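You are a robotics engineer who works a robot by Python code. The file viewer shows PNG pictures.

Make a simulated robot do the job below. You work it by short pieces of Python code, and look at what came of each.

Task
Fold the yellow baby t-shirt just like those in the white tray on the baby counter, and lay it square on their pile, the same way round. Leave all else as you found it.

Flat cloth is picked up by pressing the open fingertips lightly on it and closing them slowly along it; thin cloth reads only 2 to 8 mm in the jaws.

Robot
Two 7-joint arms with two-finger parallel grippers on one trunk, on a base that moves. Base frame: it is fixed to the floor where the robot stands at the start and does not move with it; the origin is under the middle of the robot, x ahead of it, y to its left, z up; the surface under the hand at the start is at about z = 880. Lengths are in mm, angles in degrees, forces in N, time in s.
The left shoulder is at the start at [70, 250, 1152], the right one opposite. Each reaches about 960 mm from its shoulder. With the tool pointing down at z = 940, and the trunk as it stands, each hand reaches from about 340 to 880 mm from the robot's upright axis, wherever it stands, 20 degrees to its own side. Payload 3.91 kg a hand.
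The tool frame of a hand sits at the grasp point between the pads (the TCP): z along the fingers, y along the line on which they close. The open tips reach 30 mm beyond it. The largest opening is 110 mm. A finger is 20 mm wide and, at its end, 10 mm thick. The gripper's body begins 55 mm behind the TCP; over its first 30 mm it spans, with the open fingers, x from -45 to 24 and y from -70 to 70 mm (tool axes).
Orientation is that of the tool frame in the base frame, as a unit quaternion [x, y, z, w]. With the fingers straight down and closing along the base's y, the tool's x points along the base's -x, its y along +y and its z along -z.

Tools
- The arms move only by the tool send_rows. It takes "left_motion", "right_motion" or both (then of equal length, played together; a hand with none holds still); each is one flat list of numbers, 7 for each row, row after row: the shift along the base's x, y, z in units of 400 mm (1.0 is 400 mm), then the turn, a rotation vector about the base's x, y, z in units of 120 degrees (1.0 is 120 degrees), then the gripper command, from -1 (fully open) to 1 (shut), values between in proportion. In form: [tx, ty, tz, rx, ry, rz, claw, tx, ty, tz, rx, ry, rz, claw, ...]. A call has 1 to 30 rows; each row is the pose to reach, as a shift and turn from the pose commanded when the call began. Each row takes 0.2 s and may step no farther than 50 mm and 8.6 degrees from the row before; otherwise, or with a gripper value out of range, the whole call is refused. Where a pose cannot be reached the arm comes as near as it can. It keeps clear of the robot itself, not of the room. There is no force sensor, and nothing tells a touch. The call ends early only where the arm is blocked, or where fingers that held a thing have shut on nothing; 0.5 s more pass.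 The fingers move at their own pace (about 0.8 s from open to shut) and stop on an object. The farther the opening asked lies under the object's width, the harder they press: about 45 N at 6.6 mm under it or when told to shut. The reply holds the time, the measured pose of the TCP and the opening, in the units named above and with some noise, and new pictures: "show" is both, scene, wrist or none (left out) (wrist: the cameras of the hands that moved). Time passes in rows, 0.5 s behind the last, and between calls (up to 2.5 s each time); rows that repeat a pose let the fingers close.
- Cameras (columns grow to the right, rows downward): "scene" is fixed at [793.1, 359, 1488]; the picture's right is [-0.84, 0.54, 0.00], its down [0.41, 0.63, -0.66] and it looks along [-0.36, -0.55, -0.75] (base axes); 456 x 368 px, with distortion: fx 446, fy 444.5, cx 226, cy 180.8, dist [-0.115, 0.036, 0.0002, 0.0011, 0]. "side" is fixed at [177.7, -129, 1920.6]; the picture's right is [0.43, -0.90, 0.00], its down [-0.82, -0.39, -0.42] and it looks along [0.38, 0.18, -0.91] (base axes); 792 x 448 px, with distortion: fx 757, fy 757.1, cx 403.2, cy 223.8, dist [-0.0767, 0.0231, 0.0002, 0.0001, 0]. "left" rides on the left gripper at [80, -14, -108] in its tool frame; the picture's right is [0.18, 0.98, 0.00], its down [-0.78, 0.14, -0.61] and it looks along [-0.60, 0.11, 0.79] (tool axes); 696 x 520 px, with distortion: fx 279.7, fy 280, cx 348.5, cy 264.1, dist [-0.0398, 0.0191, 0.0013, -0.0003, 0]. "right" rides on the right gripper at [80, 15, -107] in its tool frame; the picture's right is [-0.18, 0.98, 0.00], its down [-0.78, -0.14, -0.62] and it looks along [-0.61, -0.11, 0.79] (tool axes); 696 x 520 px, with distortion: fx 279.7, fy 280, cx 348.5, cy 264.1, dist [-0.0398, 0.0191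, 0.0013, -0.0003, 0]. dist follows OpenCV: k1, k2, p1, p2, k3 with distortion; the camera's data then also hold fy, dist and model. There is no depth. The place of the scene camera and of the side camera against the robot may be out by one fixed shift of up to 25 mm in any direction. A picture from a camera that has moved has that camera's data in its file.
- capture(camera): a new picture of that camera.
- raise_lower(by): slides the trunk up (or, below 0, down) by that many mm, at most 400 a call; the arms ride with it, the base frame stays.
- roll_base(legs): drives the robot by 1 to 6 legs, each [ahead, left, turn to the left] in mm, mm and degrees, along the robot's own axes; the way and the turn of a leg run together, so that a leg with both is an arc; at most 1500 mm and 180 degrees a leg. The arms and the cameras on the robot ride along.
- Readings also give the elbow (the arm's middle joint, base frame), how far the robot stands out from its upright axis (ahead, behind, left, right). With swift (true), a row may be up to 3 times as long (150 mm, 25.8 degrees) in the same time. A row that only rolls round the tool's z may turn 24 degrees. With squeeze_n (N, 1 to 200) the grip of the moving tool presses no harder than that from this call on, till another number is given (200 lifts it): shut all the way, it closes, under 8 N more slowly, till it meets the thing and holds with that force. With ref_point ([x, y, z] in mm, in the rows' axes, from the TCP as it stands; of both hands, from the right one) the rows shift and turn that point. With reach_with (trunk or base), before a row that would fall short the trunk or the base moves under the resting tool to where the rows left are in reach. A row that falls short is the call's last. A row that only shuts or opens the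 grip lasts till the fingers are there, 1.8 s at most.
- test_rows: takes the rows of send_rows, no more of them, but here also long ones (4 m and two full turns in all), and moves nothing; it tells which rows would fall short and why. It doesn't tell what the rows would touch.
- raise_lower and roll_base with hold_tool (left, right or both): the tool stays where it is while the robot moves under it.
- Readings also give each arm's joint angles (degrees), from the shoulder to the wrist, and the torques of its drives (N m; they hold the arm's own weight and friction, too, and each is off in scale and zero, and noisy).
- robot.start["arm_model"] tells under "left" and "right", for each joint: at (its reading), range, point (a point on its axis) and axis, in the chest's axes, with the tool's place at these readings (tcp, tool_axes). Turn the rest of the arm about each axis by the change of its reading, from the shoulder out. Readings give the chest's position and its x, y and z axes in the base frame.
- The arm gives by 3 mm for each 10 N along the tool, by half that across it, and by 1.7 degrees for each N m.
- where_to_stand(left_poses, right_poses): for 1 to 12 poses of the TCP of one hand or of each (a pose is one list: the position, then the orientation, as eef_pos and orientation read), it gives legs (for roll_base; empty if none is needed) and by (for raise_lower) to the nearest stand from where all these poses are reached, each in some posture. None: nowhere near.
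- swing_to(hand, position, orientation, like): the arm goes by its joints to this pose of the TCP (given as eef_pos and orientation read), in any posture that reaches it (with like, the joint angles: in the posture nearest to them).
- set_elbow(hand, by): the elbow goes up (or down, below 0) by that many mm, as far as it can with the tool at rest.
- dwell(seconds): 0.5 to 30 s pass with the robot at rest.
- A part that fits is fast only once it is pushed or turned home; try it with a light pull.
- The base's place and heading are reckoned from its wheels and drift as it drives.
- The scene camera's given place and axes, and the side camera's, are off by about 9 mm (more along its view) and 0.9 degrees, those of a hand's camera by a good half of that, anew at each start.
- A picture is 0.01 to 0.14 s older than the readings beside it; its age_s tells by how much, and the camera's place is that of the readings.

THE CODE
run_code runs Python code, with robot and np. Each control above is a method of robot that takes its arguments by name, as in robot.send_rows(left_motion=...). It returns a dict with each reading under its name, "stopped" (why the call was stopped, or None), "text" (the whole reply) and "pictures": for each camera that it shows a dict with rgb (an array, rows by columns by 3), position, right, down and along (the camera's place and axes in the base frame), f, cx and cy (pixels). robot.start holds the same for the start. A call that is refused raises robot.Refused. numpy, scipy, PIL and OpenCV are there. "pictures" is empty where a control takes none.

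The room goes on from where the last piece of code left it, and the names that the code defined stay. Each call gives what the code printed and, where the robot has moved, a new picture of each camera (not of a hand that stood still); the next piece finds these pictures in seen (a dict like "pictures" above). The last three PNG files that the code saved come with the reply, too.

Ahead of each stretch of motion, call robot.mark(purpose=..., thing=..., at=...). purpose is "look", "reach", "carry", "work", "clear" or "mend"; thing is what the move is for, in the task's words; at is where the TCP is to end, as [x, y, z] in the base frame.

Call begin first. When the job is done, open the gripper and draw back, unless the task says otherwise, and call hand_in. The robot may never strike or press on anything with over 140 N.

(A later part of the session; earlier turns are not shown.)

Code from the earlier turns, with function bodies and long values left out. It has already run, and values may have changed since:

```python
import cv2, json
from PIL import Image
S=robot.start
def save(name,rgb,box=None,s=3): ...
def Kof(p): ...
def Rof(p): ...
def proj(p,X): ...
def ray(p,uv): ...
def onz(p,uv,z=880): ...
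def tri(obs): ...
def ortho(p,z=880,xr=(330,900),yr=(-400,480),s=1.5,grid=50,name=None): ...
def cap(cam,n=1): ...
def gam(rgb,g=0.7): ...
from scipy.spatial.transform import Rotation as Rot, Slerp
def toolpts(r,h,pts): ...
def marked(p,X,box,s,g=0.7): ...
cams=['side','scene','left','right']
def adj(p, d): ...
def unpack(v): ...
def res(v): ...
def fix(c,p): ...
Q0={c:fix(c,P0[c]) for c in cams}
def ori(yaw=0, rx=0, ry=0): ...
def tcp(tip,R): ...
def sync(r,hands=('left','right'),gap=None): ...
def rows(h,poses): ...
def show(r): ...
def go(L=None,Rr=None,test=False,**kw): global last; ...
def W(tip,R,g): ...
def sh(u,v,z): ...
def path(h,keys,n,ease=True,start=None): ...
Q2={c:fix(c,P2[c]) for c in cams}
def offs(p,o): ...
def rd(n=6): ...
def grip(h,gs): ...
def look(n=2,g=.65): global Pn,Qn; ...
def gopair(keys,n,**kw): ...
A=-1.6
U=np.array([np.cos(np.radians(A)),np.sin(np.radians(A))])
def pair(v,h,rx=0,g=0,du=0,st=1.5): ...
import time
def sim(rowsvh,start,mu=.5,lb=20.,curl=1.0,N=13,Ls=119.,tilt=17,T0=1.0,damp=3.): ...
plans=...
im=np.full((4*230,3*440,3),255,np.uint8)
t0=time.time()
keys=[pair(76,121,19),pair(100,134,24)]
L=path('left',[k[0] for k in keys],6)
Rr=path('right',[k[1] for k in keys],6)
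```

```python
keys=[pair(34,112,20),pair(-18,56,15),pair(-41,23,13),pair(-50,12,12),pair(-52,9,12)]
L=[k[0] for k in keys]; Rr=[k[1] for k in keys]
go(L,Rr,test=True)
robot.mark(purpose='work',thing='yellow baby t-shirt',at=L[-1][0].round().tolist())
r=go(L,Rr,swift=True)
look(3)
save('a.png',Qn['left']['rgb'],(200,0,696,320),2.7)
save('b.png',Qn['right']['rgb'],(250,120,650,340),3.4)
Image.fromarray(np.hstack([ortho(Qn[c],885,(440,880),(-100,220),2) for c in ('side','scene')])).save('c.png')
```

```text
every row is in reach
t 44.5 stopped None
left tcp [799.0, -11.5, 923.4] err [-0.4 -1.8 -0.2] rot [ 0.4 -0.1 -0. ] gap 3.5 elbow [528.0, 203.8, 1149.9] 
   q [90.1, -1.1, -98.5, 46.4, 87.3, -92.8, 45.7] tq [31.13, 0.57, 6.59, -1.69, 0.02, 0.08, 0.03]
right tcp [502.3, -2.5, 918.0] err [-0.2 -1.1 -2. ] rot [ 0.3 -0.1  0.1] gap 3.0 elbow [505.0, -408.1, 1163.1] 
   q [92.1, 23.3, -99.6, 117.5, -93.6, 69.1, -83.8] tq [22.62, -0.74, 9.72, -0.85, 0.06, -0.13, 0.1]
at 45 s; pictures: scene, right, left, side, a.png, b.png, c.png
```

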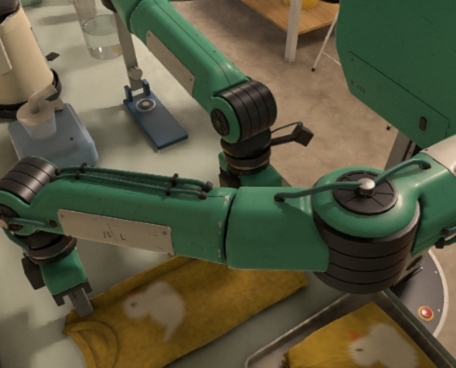

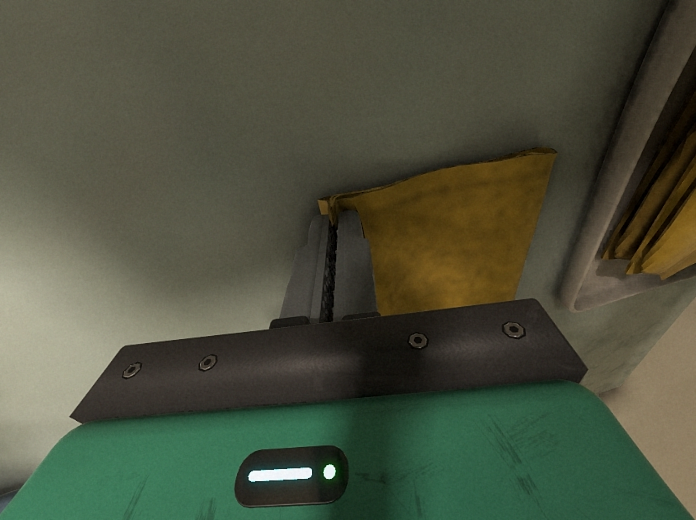

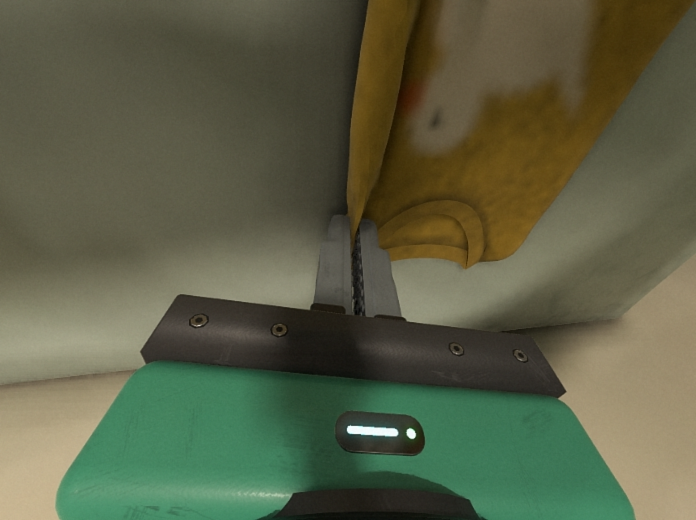

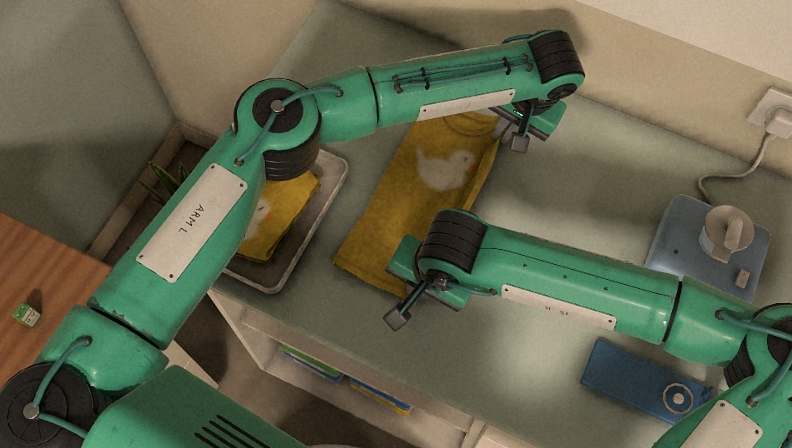

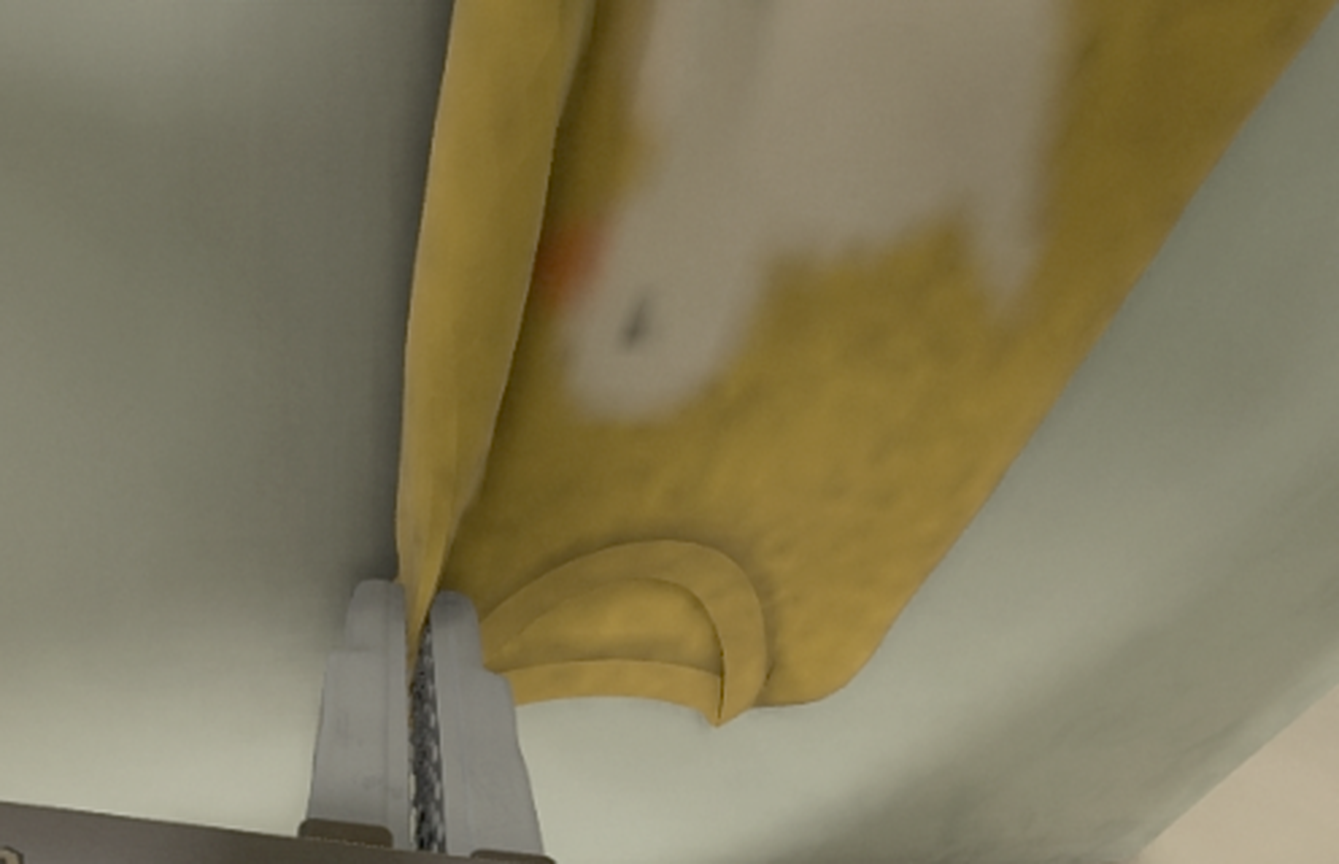

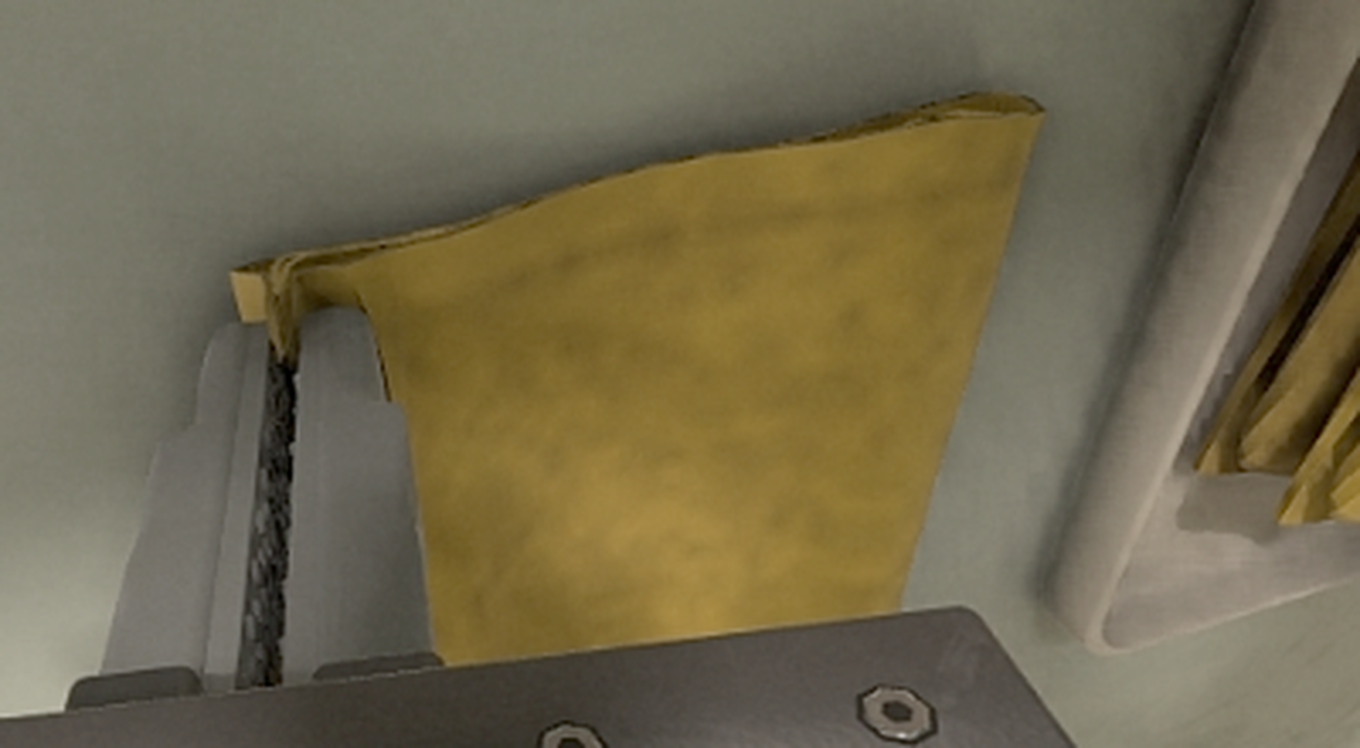

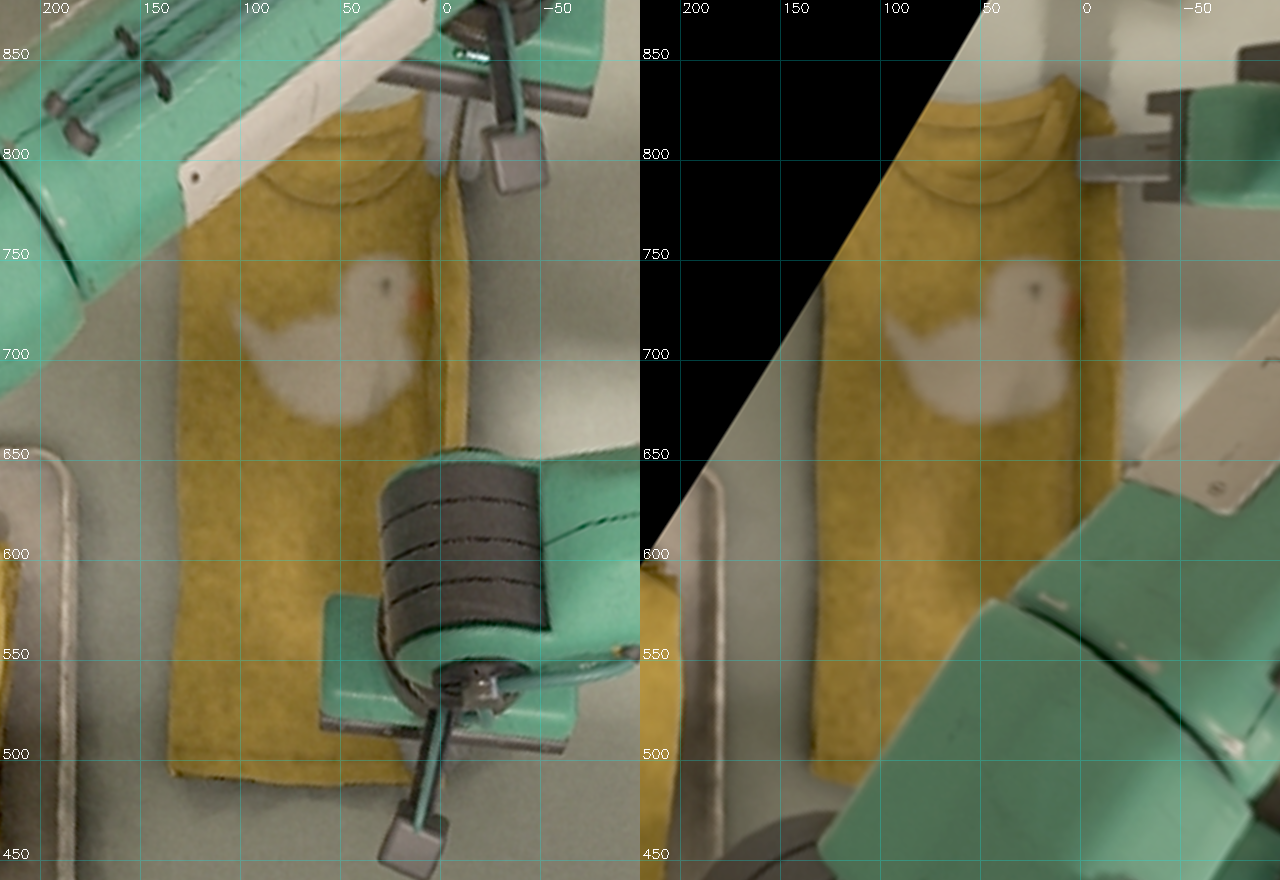

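```python
def totool(r,h,Xw): return Rot.from_quat(r[h+'_orientation']).inv().apply(np.array(Xw)-r[h+'_eef_pos'])
Xc,e=tri([(Q0['side'],(523,377)),(Q0['scene'],(267,7.5))]); print(Xc,e,totool(S,'right',Xc))
print('room corner',onz(Q0['side'],[(185,141)],0),'wall base',onz(Q0['side'],[(110,240),(140,195)],0))
for z in (700,800,900): print('cabinet',z,onz(Q0['side'],[(143,291),(30,225)],z).round().tolist())
def box(c,s): return np.array([[c[0]+i*s[0],c[1]+j*s[1],c[2]+k*s[2]] for i in(-1,1) for j in(-1,1) for k in(-1,1)])
pts=np.array([[-45,0,-55],[-45,0,-85],[-45,0,-120],[-60,0,-120],[80,15,-107],[110,15,-120],[0,0,-190],[0,0,-245]])
Image.fromarray(np.hstack([marked(Q0['scene'],toolpts(S,'right',pts)+[0,0,2],(170,0,290,130),6),marked(Q0['side'],toolpts(S,'right',pts),(490,240,620,396),5)])).save('a.png')
```

```text
[ 377.8 -167.9 1168.7] [0.8, 0.8] [  88.4   18.3 -119.8]
room corner [[920.  932.2   0. ]] wall base [[558.7 953.1  -0. ]
 [712.9 954.3  -0. ]]
cabinet 700 [[363.0, 452.0, 700.0], [379.0, 709.0, 700.0]]
cabinet 800 [[348.0, 405.0, 800.0], [362.0, 640.0, 800.0]]
cabinet 900 [[332.0, 357.0, 900.0], [345.0, 572.0, 900.0]]
at 45 s; pictures: a.png
```

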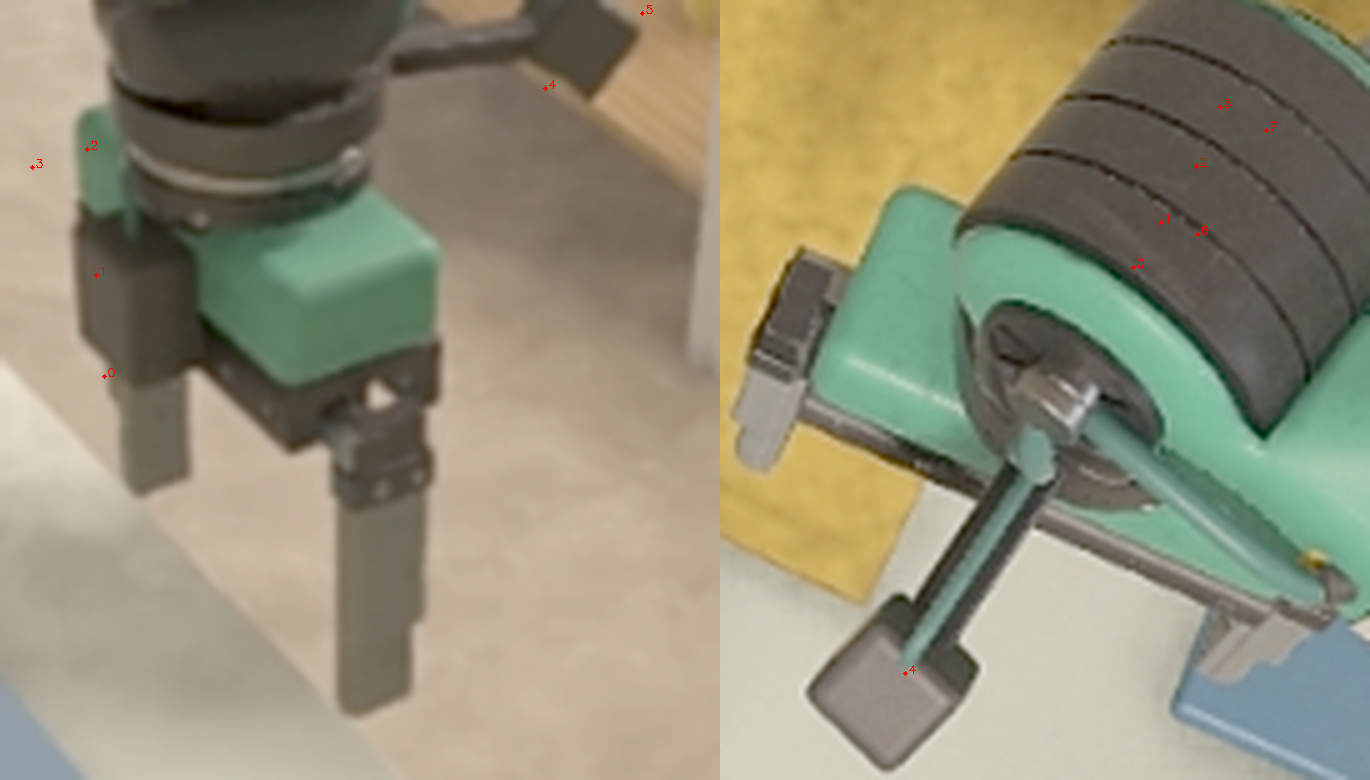

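```python
def cloud():
    def bx(x0,x1,y0,y1,z0,z1,st=12):
        g=np.meshgrid(*[np.linspace(a,b,max(2,int((b-a)/st)+1)) for a,b in((x0,x1),(y0,y1),(z0,z1))]); return np.c_[g[0].ravel(),g[1].ravel(),g[2].ravel()]
    th=np.linspace(0,2*np.pi,24); cyl=lambda r,z0,z1: np.array([[r*np.cos(t),r*np.sin(t),z] for t in th for z in np.linspace(z0,z1,6)])
    return np.vstack([bx(-10,10,-40,40,-55,30),bx(-24,24,-75,75,-110,-55),bx(-45,-24,-25,25,-105,-55),cyl(40,-145,-110),cyl(58,-240,-150),bx(68,110,-2,38,-140,-100),bx(40,70,0,15,-135,-115)])
from scipy.spatial import cKDTree
CL=cloud()
def clear(L,Rr): return [round(float(cKDTree(a[0]+a[1].apply(CL)).query(b[0]+b[1].apply(CL))[0].min())) for a,b in zip(L,Rr)]
ks=[pair(-56,12,12,12),pair(-61,15,12,24),pair(-64,19,12,28),pair(-67,33,11,32),pair(-63,52,9,36)]
L=[k[0] for k in ks]; Rr=[k[1] for k in ks]
Y=-90+A
L+=path('left',[W([785,50,955],ori(-35,0),42),W([745,100,955],ori(-72,-9),48),W([663,109,930],ori(Y,-12),50)],15,start=L[-1])
Rr+=path('right',[W([520,-8,950],ori(-35,10),42),W([565,-4,950],ori(-72,12),48),W([660,1,926],ori(Y,12),50)],15,start=Rr[-1])
print(clear(L,Rr)); go(L,Rr,test=True)
print([round(np.degrees((L[i+1][1]*L[i][1].inv()).magnitude()),1) for i in range(len(L)-1)])
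```

```text
[130, 130, 130, 130, 130, 128, 128, 132, 130, 131, 138, 113, 101, 96, 77, 61, 32, 24, 11, 12]
every row is in reach
[np.float64(0.0), np.float64(0.0), np.float64(1.0), np.float64(2.0), np.float64(3.1), np.float64(4.3), np.float64(5.5), np.float64(6.5), np.float64(7.3), np.float64(7.9), np.float64(8.3), np.float64(8.4), np.float64(8.3), np.float64(7.9), np.float64(7.1), np.float64(5.9), np.float64(5.0), np.float64(4.0), np.float64(2.9)]
at 45 s; pictures: scene, side
```

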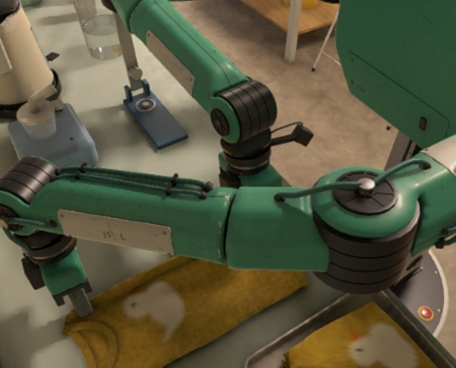

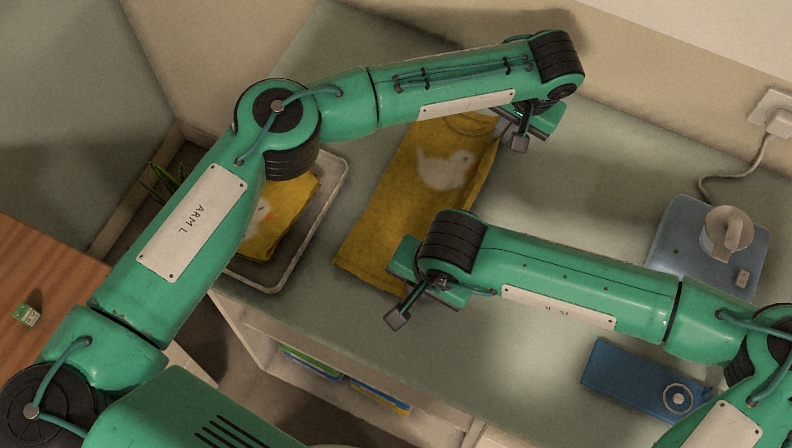

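```python
L=[k[0] for k in ks]; Rr=[k[1] for k in ks]
robot.mark(purpose='clear',thing='yellow baby t-shirt',at=L[-1][0].round().tolist())
L2=path('left',[W([785,50,955],ori(-35,0),42),W([745,104,955],ori(-72,-9),48),W([663,117,932],ori(Y,-12),50)],15,start=L[-1])
R2=path('right',[W([520,-8,950],ori(-35,10),42),W([565,-6,950],ori(-72,12),48),W([660,-5,928],ori(Y,12),50)],15,start=Rr[-1])
r=go(L,Rr)
Pm={c:cap(c,2) for c in cams}
robot.mark(purpose='reach',thing='yellow baby t-shirt',at=L2[-1][0].round().tolist())
print(clear(L2,R2))
r=go(L2,R2)
look(3)
Qm={c:fix(c,Pm[c]) for c in cams}
for c in cams: Qm[c]['rgb']=gam(Qm[c]['rgb'],.65)
Image.fromarray(np.hstack([ortho(Qm[c],885,(460,870),(-60,170),2) for c in ('side','left','right')])).save('a.png')
Image.fromarray(np.hstack([ortho(Qn[c],885,(460,870),(-60,170),2) for c in ('side','left','right')])).save('b.png')
```

```text
t 46.2 stopped None
left tcp [798.9, -20.4, 967.0] err [-0.2 -1.3  0.1] rot [ 0.2 -0.  -0.1] gap 36.2 elbow [527.9, 209.1, 1171.9] 
   q [93.0, -0.5, -96.0, 47.3, 89.9, -94.2, 45.6] tq [31.91, -0.03, 7.28, -1.03, 0.09, -0.02, 0.05]
right tcp [501.9, -12.7, 961.6] err [-0.3 -1.9 -1.7] rot [ 0.1  0.1 -0. ] gap 35.9 elbow [502.2, -408.8, 1198.1] 
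   q [97.3, 23.4, -97.7, 118.0, -87.2, 73.7, -84.2] tq [23.29, -0.72, 9.82, -1.53, -0.11, -0.1, 0.07]
[128, 128, 132, 130, 131, 138, 113, 102, 98, 80, 67, 36, 29, 23, 26]
t 50.6 stopped None
left tcp [662.2, 121.7, 960.8] err [-0.8 -1.5 -0.5] rot [-0.  -0.  -0.2] gap 50.2 elbow [451.0, 468.1, 1138.1] 
   q [87.2, 39.1, -86.6, 98.6, 94.0, -81.5, -32.8] tq [25.49, -0.68, 10.28, 0.18, 0.38, 0.37, -0.01]
right tcp [660.3, -12.7, 954.8] err [ 0.3 -1.5 -2.5] rot [-0.1 -0.3  0.1] gap 48.1 elbow [510.0, -391.0, 1187.1] 
   q [95.7, 20.6, -99.0, 91.2, -80.9, 71.7, -19.5] tq [26.97, -0.76, 10.68, -1.86, -0.01, -0.18, 0.08]
at 51 s; pictures: scene, right, left, side, a.png, b.png
```

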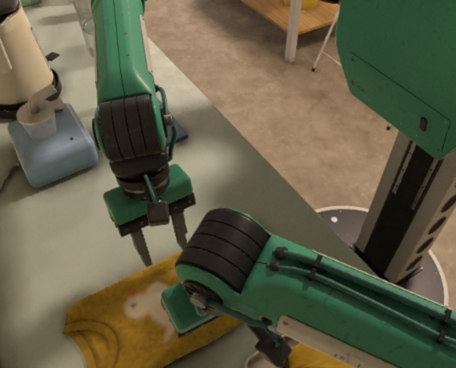

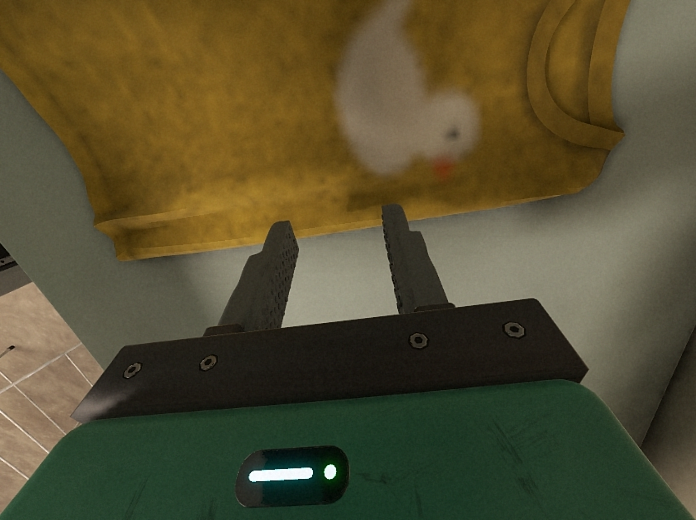

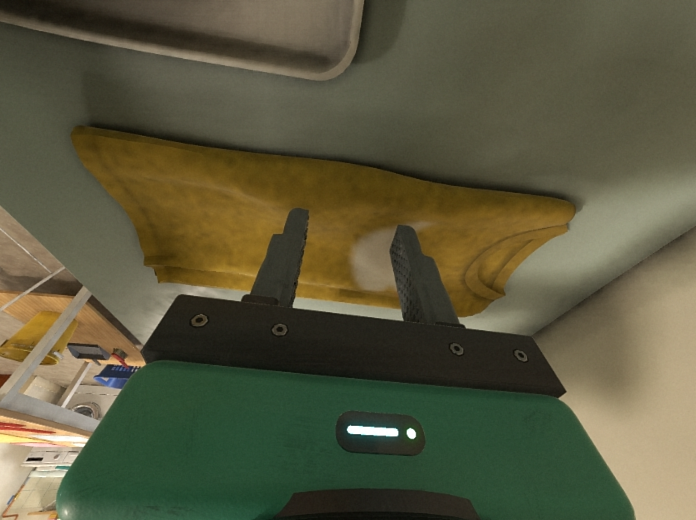

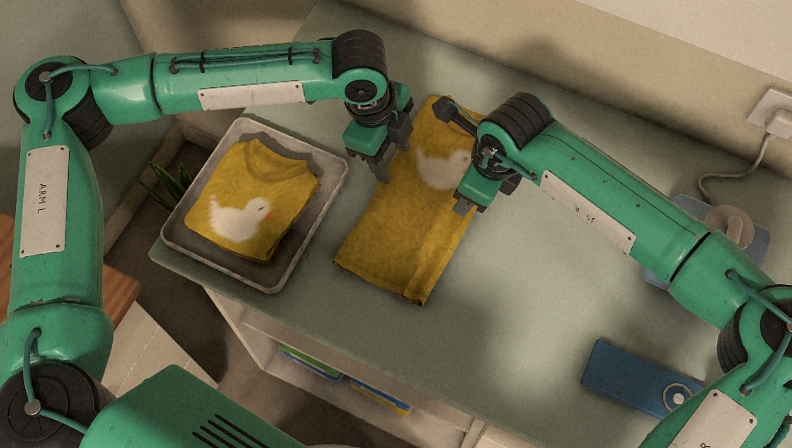

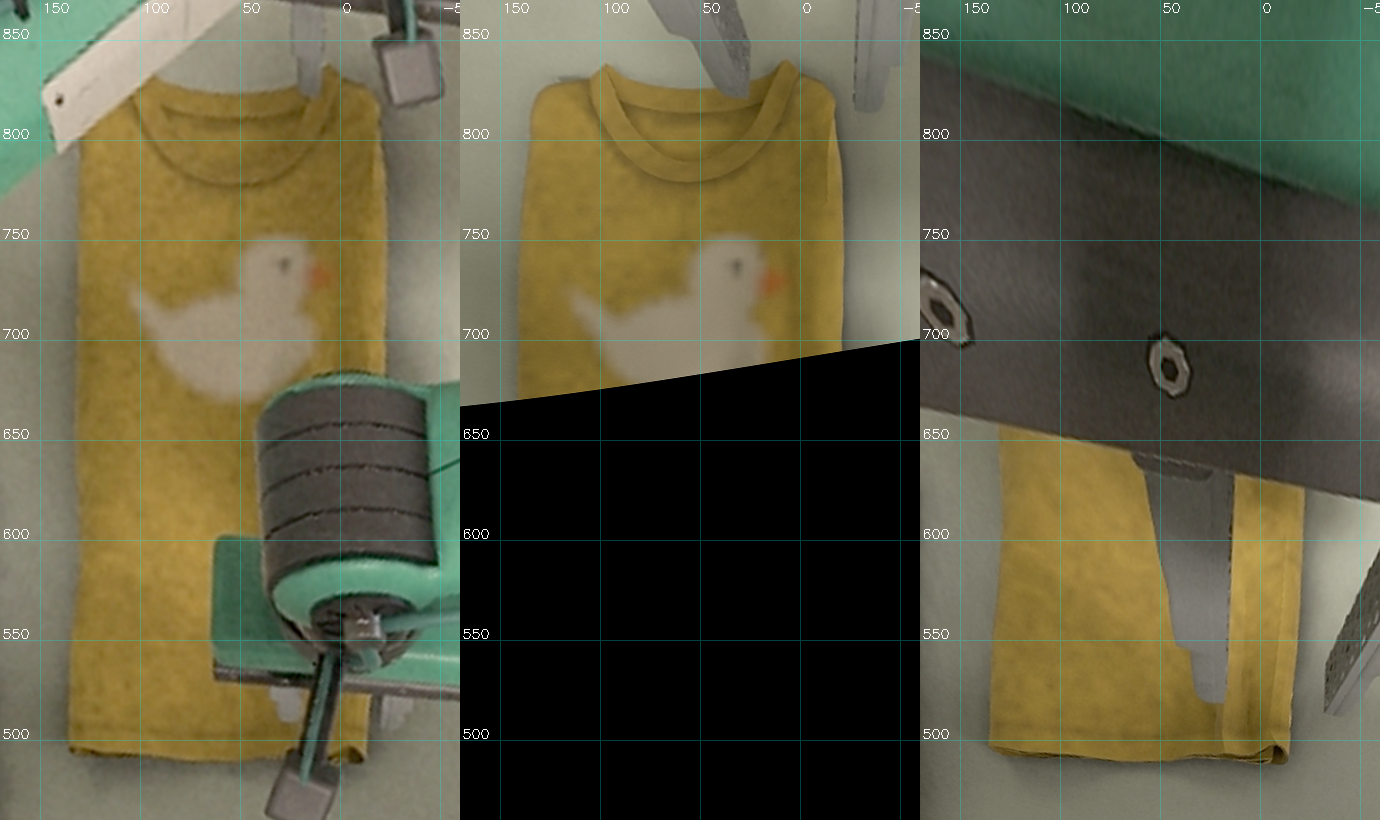

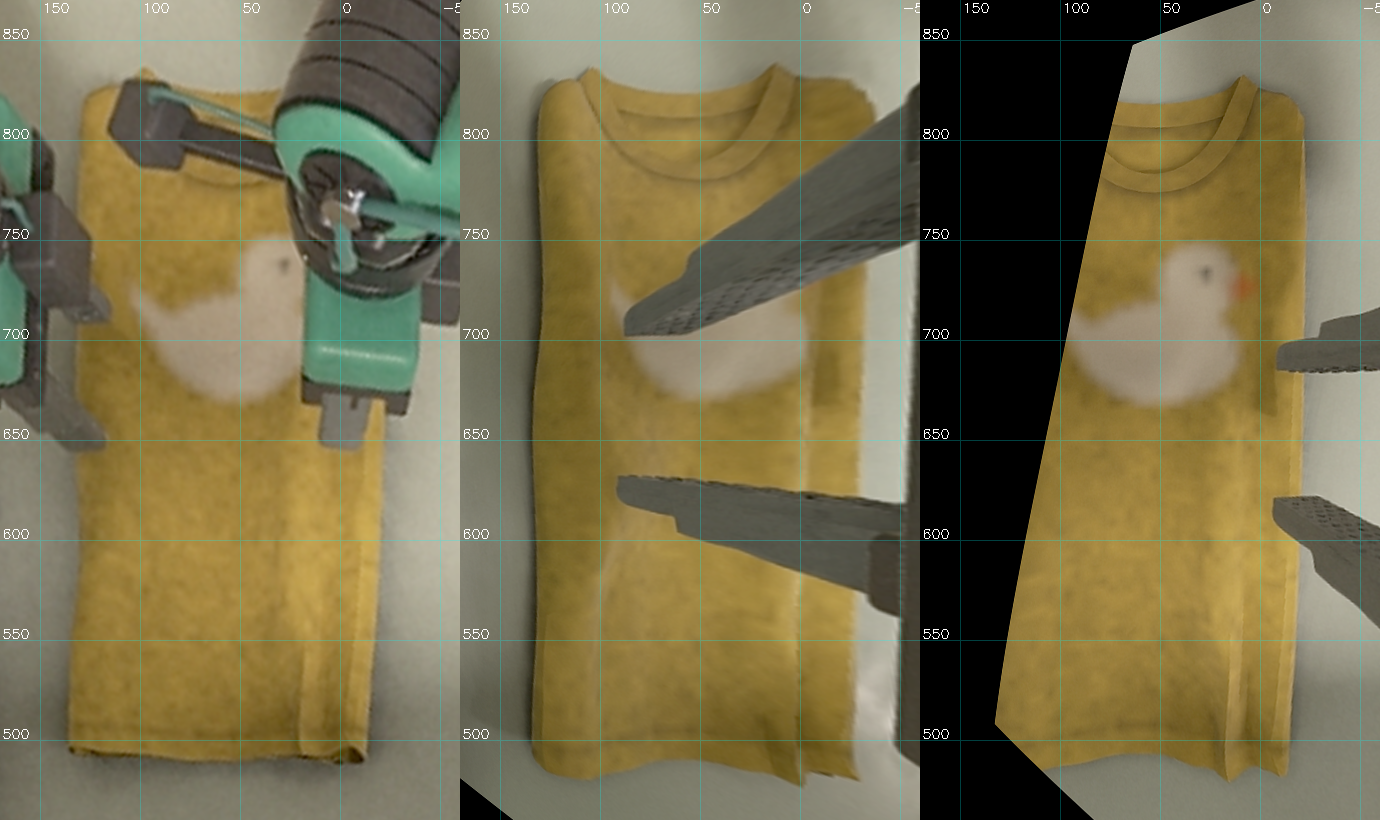

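```python
L=path('left',[W([660.5,111,887.5],ori(Y,-12),50)],5); Rr=path('right',[W([654.5,3,884.5],ori(Y,12),50)],5)
print(clear(L,Rr))
robot.mark(purpose='reach',thing='yellow baby t-shirt',at=L[-1][0].round().tolist())
r=go(L,Rr)
```

```text
[24, 21, 17, 15, 13]
t 52.2 stopped None
left tcp [660.4, 115.9, 918.2] err [-0.1 -1.3  1.4] rot [-0.1 -0.1 -0. ] gap 49.1 elbow [452.0, 464.1, 1115.9] 
   q [83.4, 38.4, -87.8, 98.3, 90.6, -78.4, -32.6] tq [23.57, 0.79, 8.03, 0.97, 0.3, 0.1, 0.02]
right tcp [654.8, -4.7, 912.4] err [ 0.3 -1.5 -1.4] rot [-0.2 -0.3  0.2] gap 48.1 elbow [513.1, -383.0, 1165.1] 
   q [92.4, 19.5, -100.8, 91.0, -84.2, 68.6, -18.4] tq [26.06, -0.83, 9.94, -1.77, -0.02, -0.04, 0.12]
at 52 s; pictures: scene, right, left, side
```

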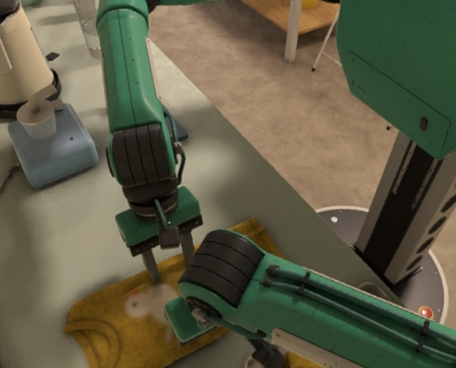

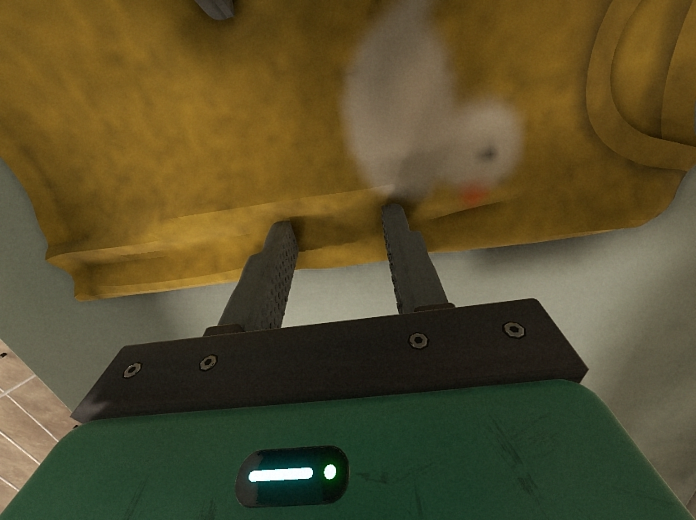

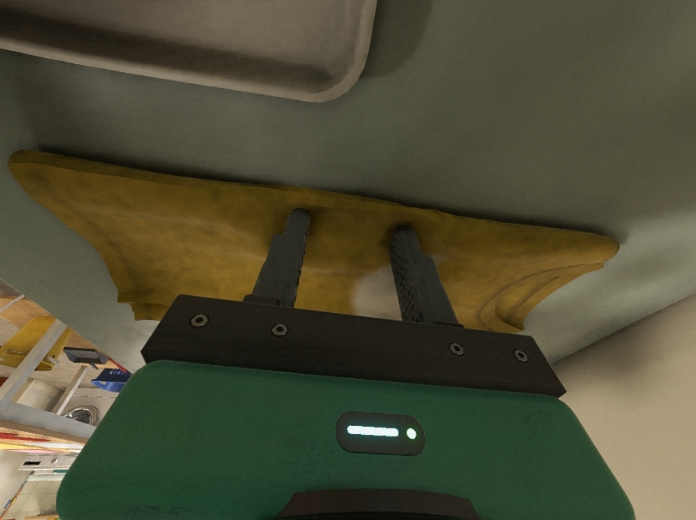

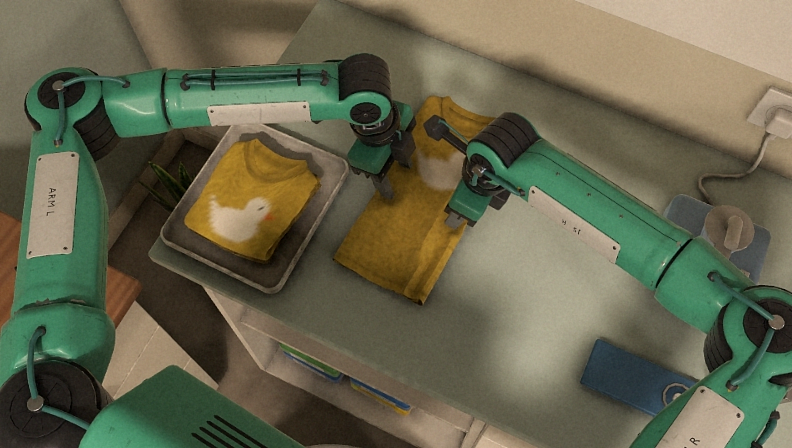

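```python
gs=[45,40,35,30,25,20,15,10,5,0,0]
sft=[min((50-g)/2,21) for g in gs]
L=[W(np.r_[np.array([660.5,111])+s*U,887.5],ori(Y,-12),g) for g,s in zip(gs,sft)]
Rr=[W(np.r_[np.array([654.5,3])+s*U,883.8],ori(Y,12),g) for g,s in zip(gs,sft)]
robot.mark(purpose='work',thing='yellow baby t-shirt',at=L[-1][0].round().tolist())
r=go(L,Rr)
look(3)
Image.fromarray(np.vstack([marked(Pn['right'],None,(120,0,560,310),3,.55),marked(Pn['left'],None,(130,150,570,310),3,.55)])).save('a.png')
save('b.png',Qn['side']['rgb'],(320,70,520,320),4.5)
```

```text
t 60.0 stopped None
left tcp [680.3, 114.7, 918.4] err [-1.2 -2.   1.6] rot [0.2 0.  0.1] gap 6.8 elbow [460.0, 453.0, 1119.1] 
   q [84.2, 36.5, -88.5, 93.9, 91.5, -78.4, -35.0] tq [23.96, 0.07, 8.57, -0.19, -0.05, 0.5, 0.05]
right tcp [675.8, -5.4, 912.3] err [ 0.3 -1.6 -0.8] rot [-0.1 -0.   0.1] gap 7.3 elbow [516.0, -376.1, 1161.0] 
   q [91.8, 18.3, -100.2, 86.4, -83.0, 69.4, -22.0] tq [25.92, -0.76, 9.29, -1.79, -0.3, -0.12, -0.01]
at 60 s; pictures: scene, right, left, side, a.png, b.png
```

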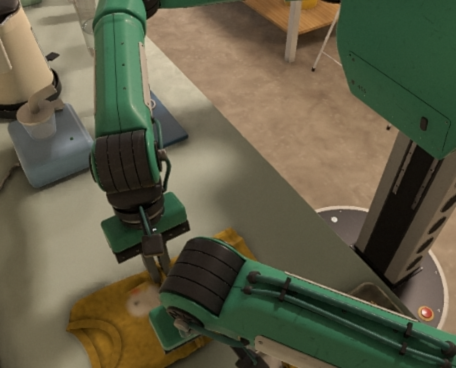

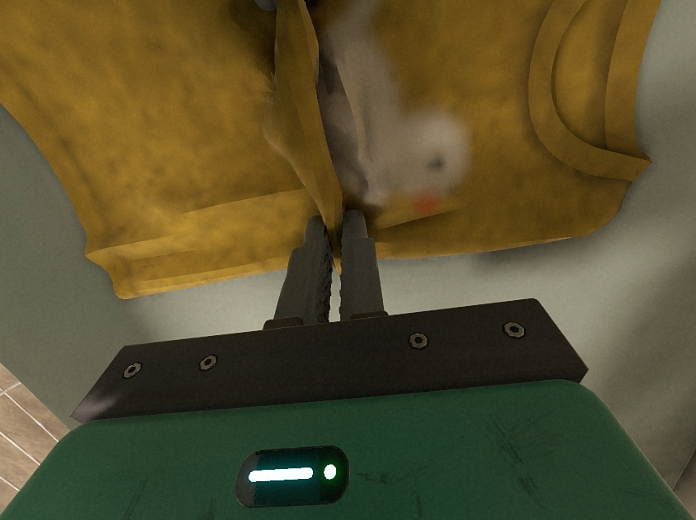

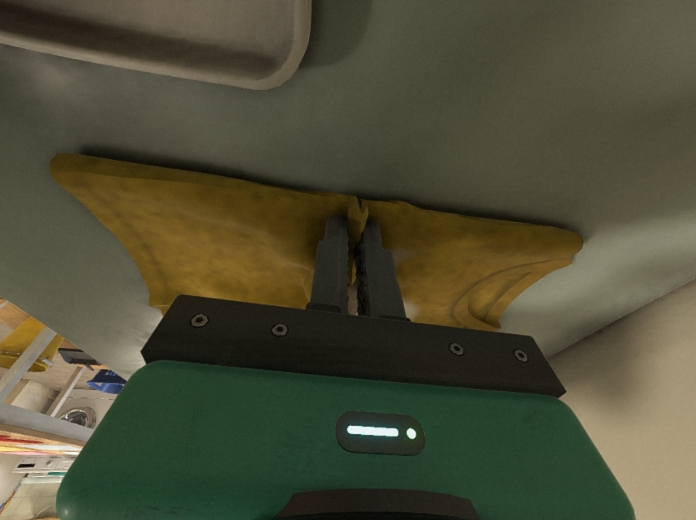

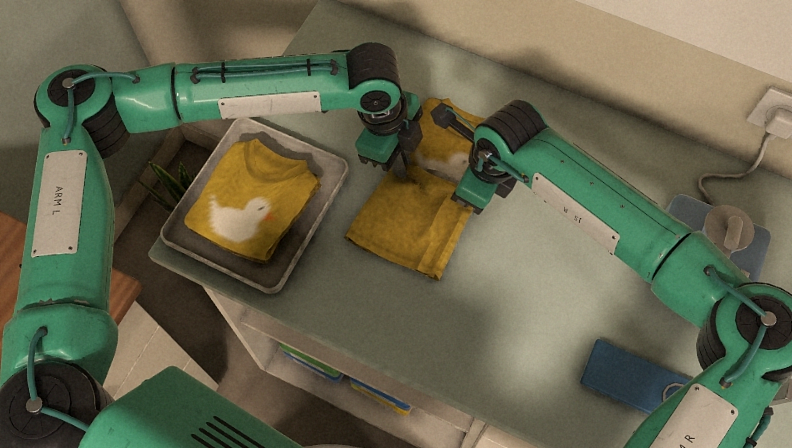

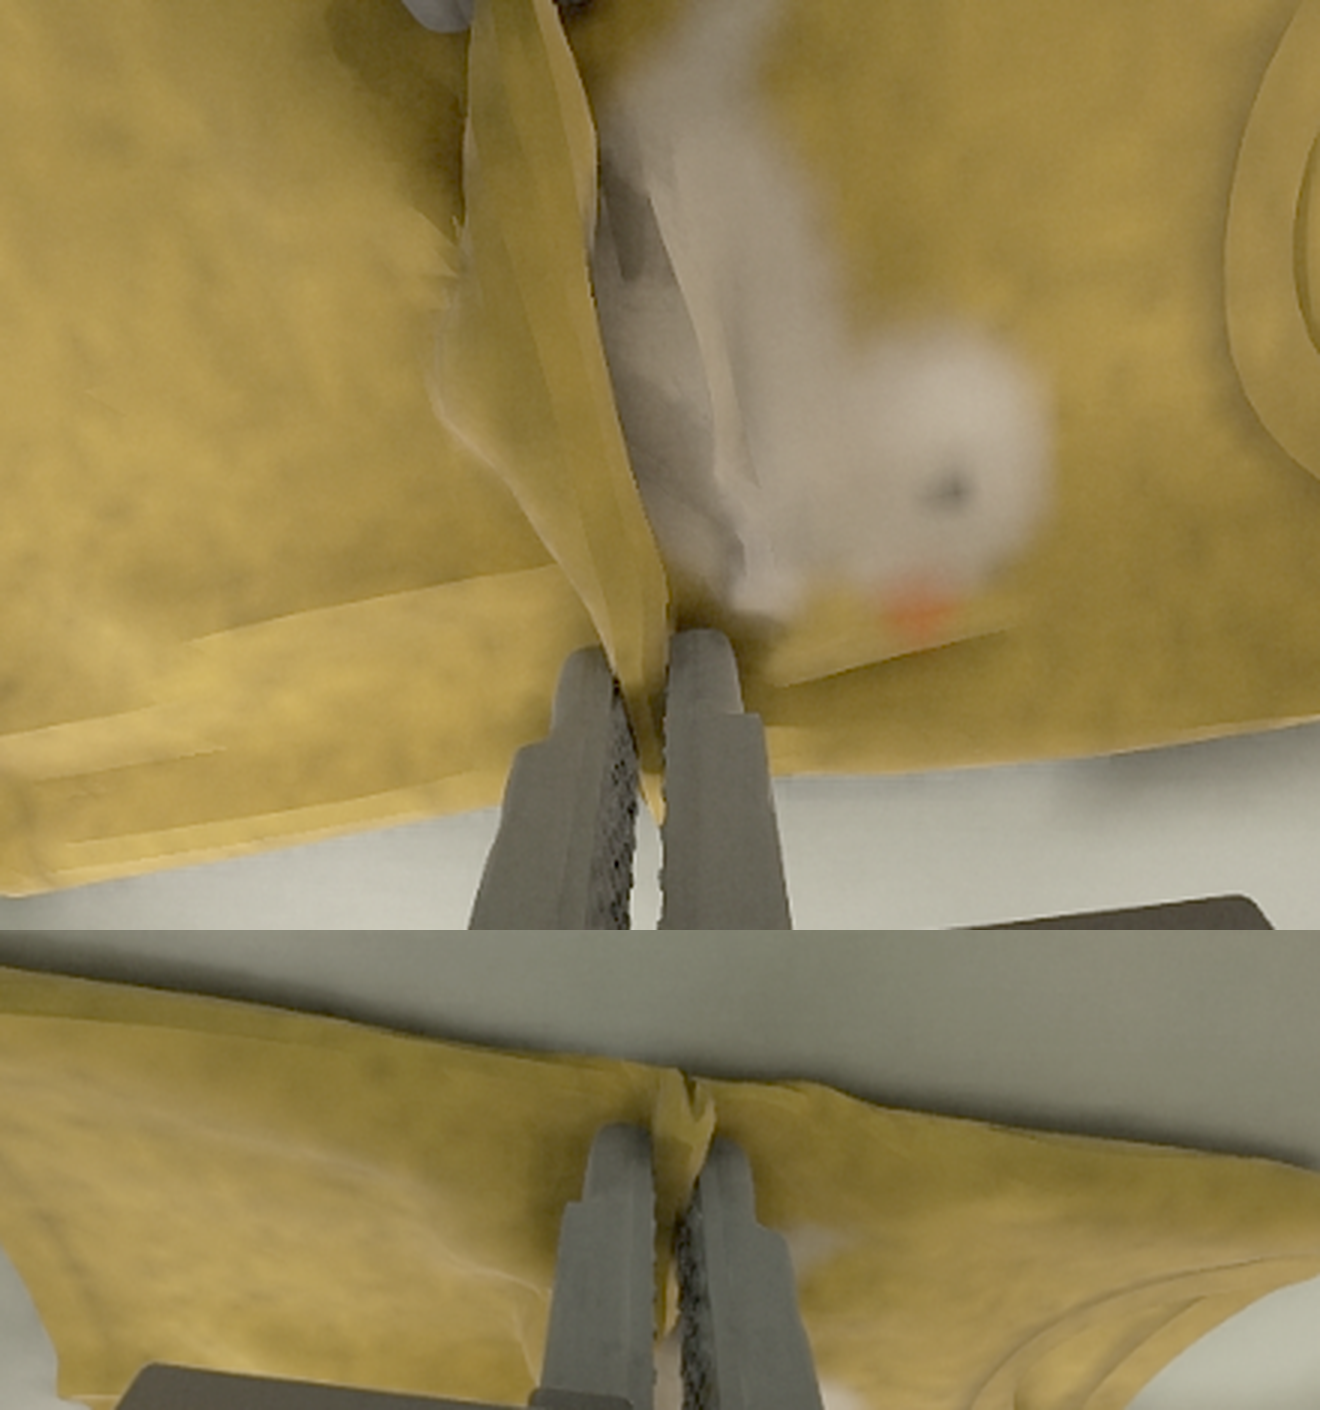

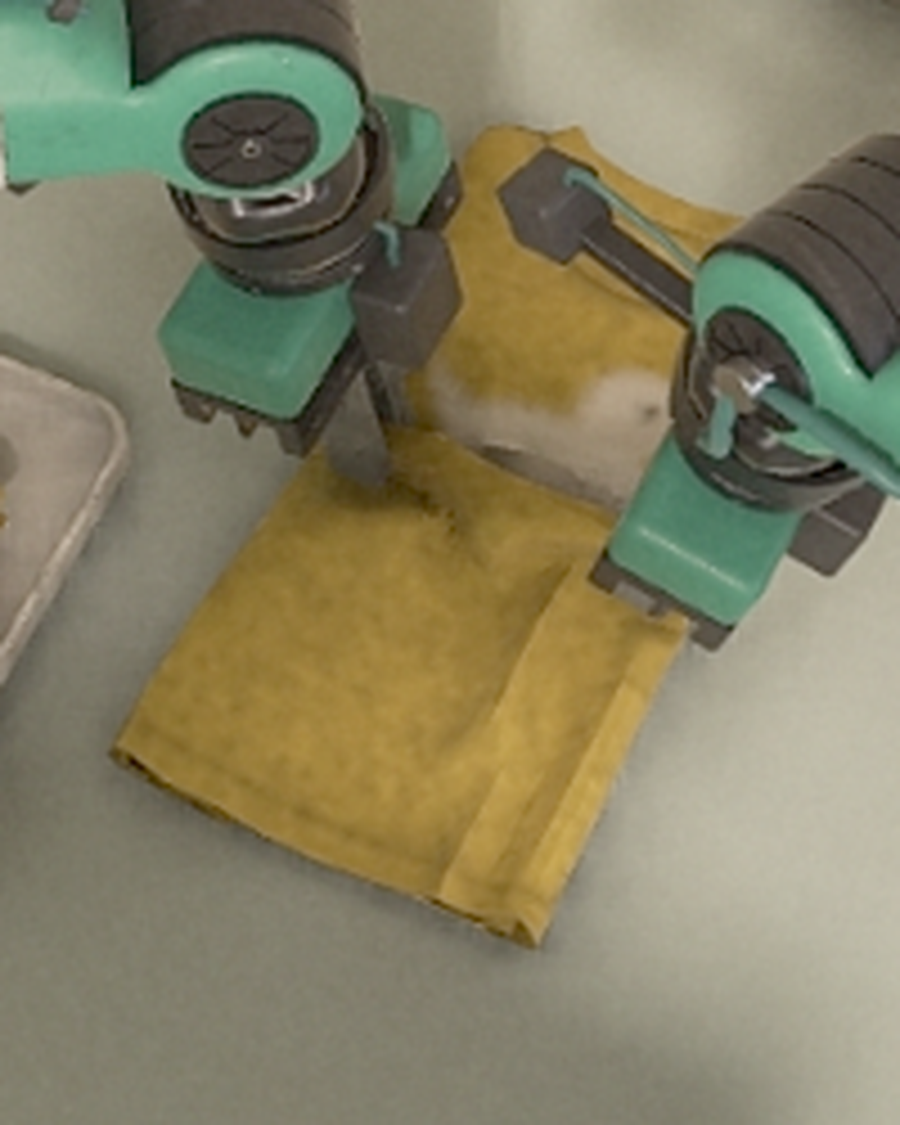

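```python
def pair3(x,y,h,ry=0,yaw=A,g=0,half=54.5):
    u=np.array([np.cos(np.radians(yaw)),np.sin(np.radians(yaw))]); v=np.array([-u[1],u[0]]); c=np.array([x,y])
    Rz=Rot.from_euler('z',yaw-A,degrees=True)
    return (W(np.r_[c+half*v+1.5*u,889+h],Rz*ori(Y,-12,ry),g), W(np.r_[c-half*v-1.5*u,885.4+h],Rz*ori(Y,12,ry),g))
keys=[pair3(683,56.4,25,-2),pair3(697,56.4,85,-11),pair3(702,57,145,-18),pair3(692,66,190,-18,-1)]
L=path('left',[k[0] for k in keys],15); Rr=path('right',[k[1] for k in keys],15)
print(clear(L,Rr)); print([(p-R.apply([0,0,190]))[[0,2]].round().tolist() for p,R,g in L]); go(L,Rr,test=True)
robot.mark(purpose='carry',thing='yellow baby t-shirt',at=L[-1][0].round().tolist())
r=go(L,Rr)
look(3)
save('a.png',Qn['left']['rgb'],(200,60,520,320),4)
save('b.png',Qn['right']['rgb'],(180,0,500,320),3.5)
save('c.png',Qn['side']['rgb'],(340,40,540,260),5)
```

```text
[13, 13, 13, 14, 14, 14, 14, 14, 14, 14, 14, 14, 14, 14, 14]
[[681.0, 1109.0], [680.0, 1118.0], [679.0, 1129.0], [674.0, 1142.0], [670.0, 1156.0], [665.0, 1171.0], [659.0, 1186.0], [653.0, 1202.0], [647.0, 1218.0], [641.0, 1232.0], [638.0, 1246.0], [636.0, 1259.0], [633.0, 1269.0], [630.0, 1278.0], [627.0, 1284.0]]
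every row is in reach
t 63.4 stopped None
left tcp [685.0, 125.3, 1106.6] err [-0.3 -1.3 -0.3] rot [-0.2 -0.1 -0.1] gap 6.8 elbow [440.9, 476.1, 1200.9] 
   q [98.6, 40.5, -81.1, 102.1, 89.2, -83.6, -30.5] tq [24.12, -2.23, 9.78, -1.7, -0.03, 0.68, 0.03]
right tcp [681.0, 3.5, 1101.2] err [ 0.5 -1.7 -2.1] rot [-0.3 -0.2 -0.1] gap 7.0 elbow [492.9, -385.8, 1271.2] 
   q [108.6, 19.9, -94.8, 93.7, -86.7, 73.9, -15.7] tq [26.16, 0.5, 10.44, -3.78, -0.32, -0.23, -0.06]
at 65 s; pictures: scene, right, left, side, a.png, b.png, c.png
```

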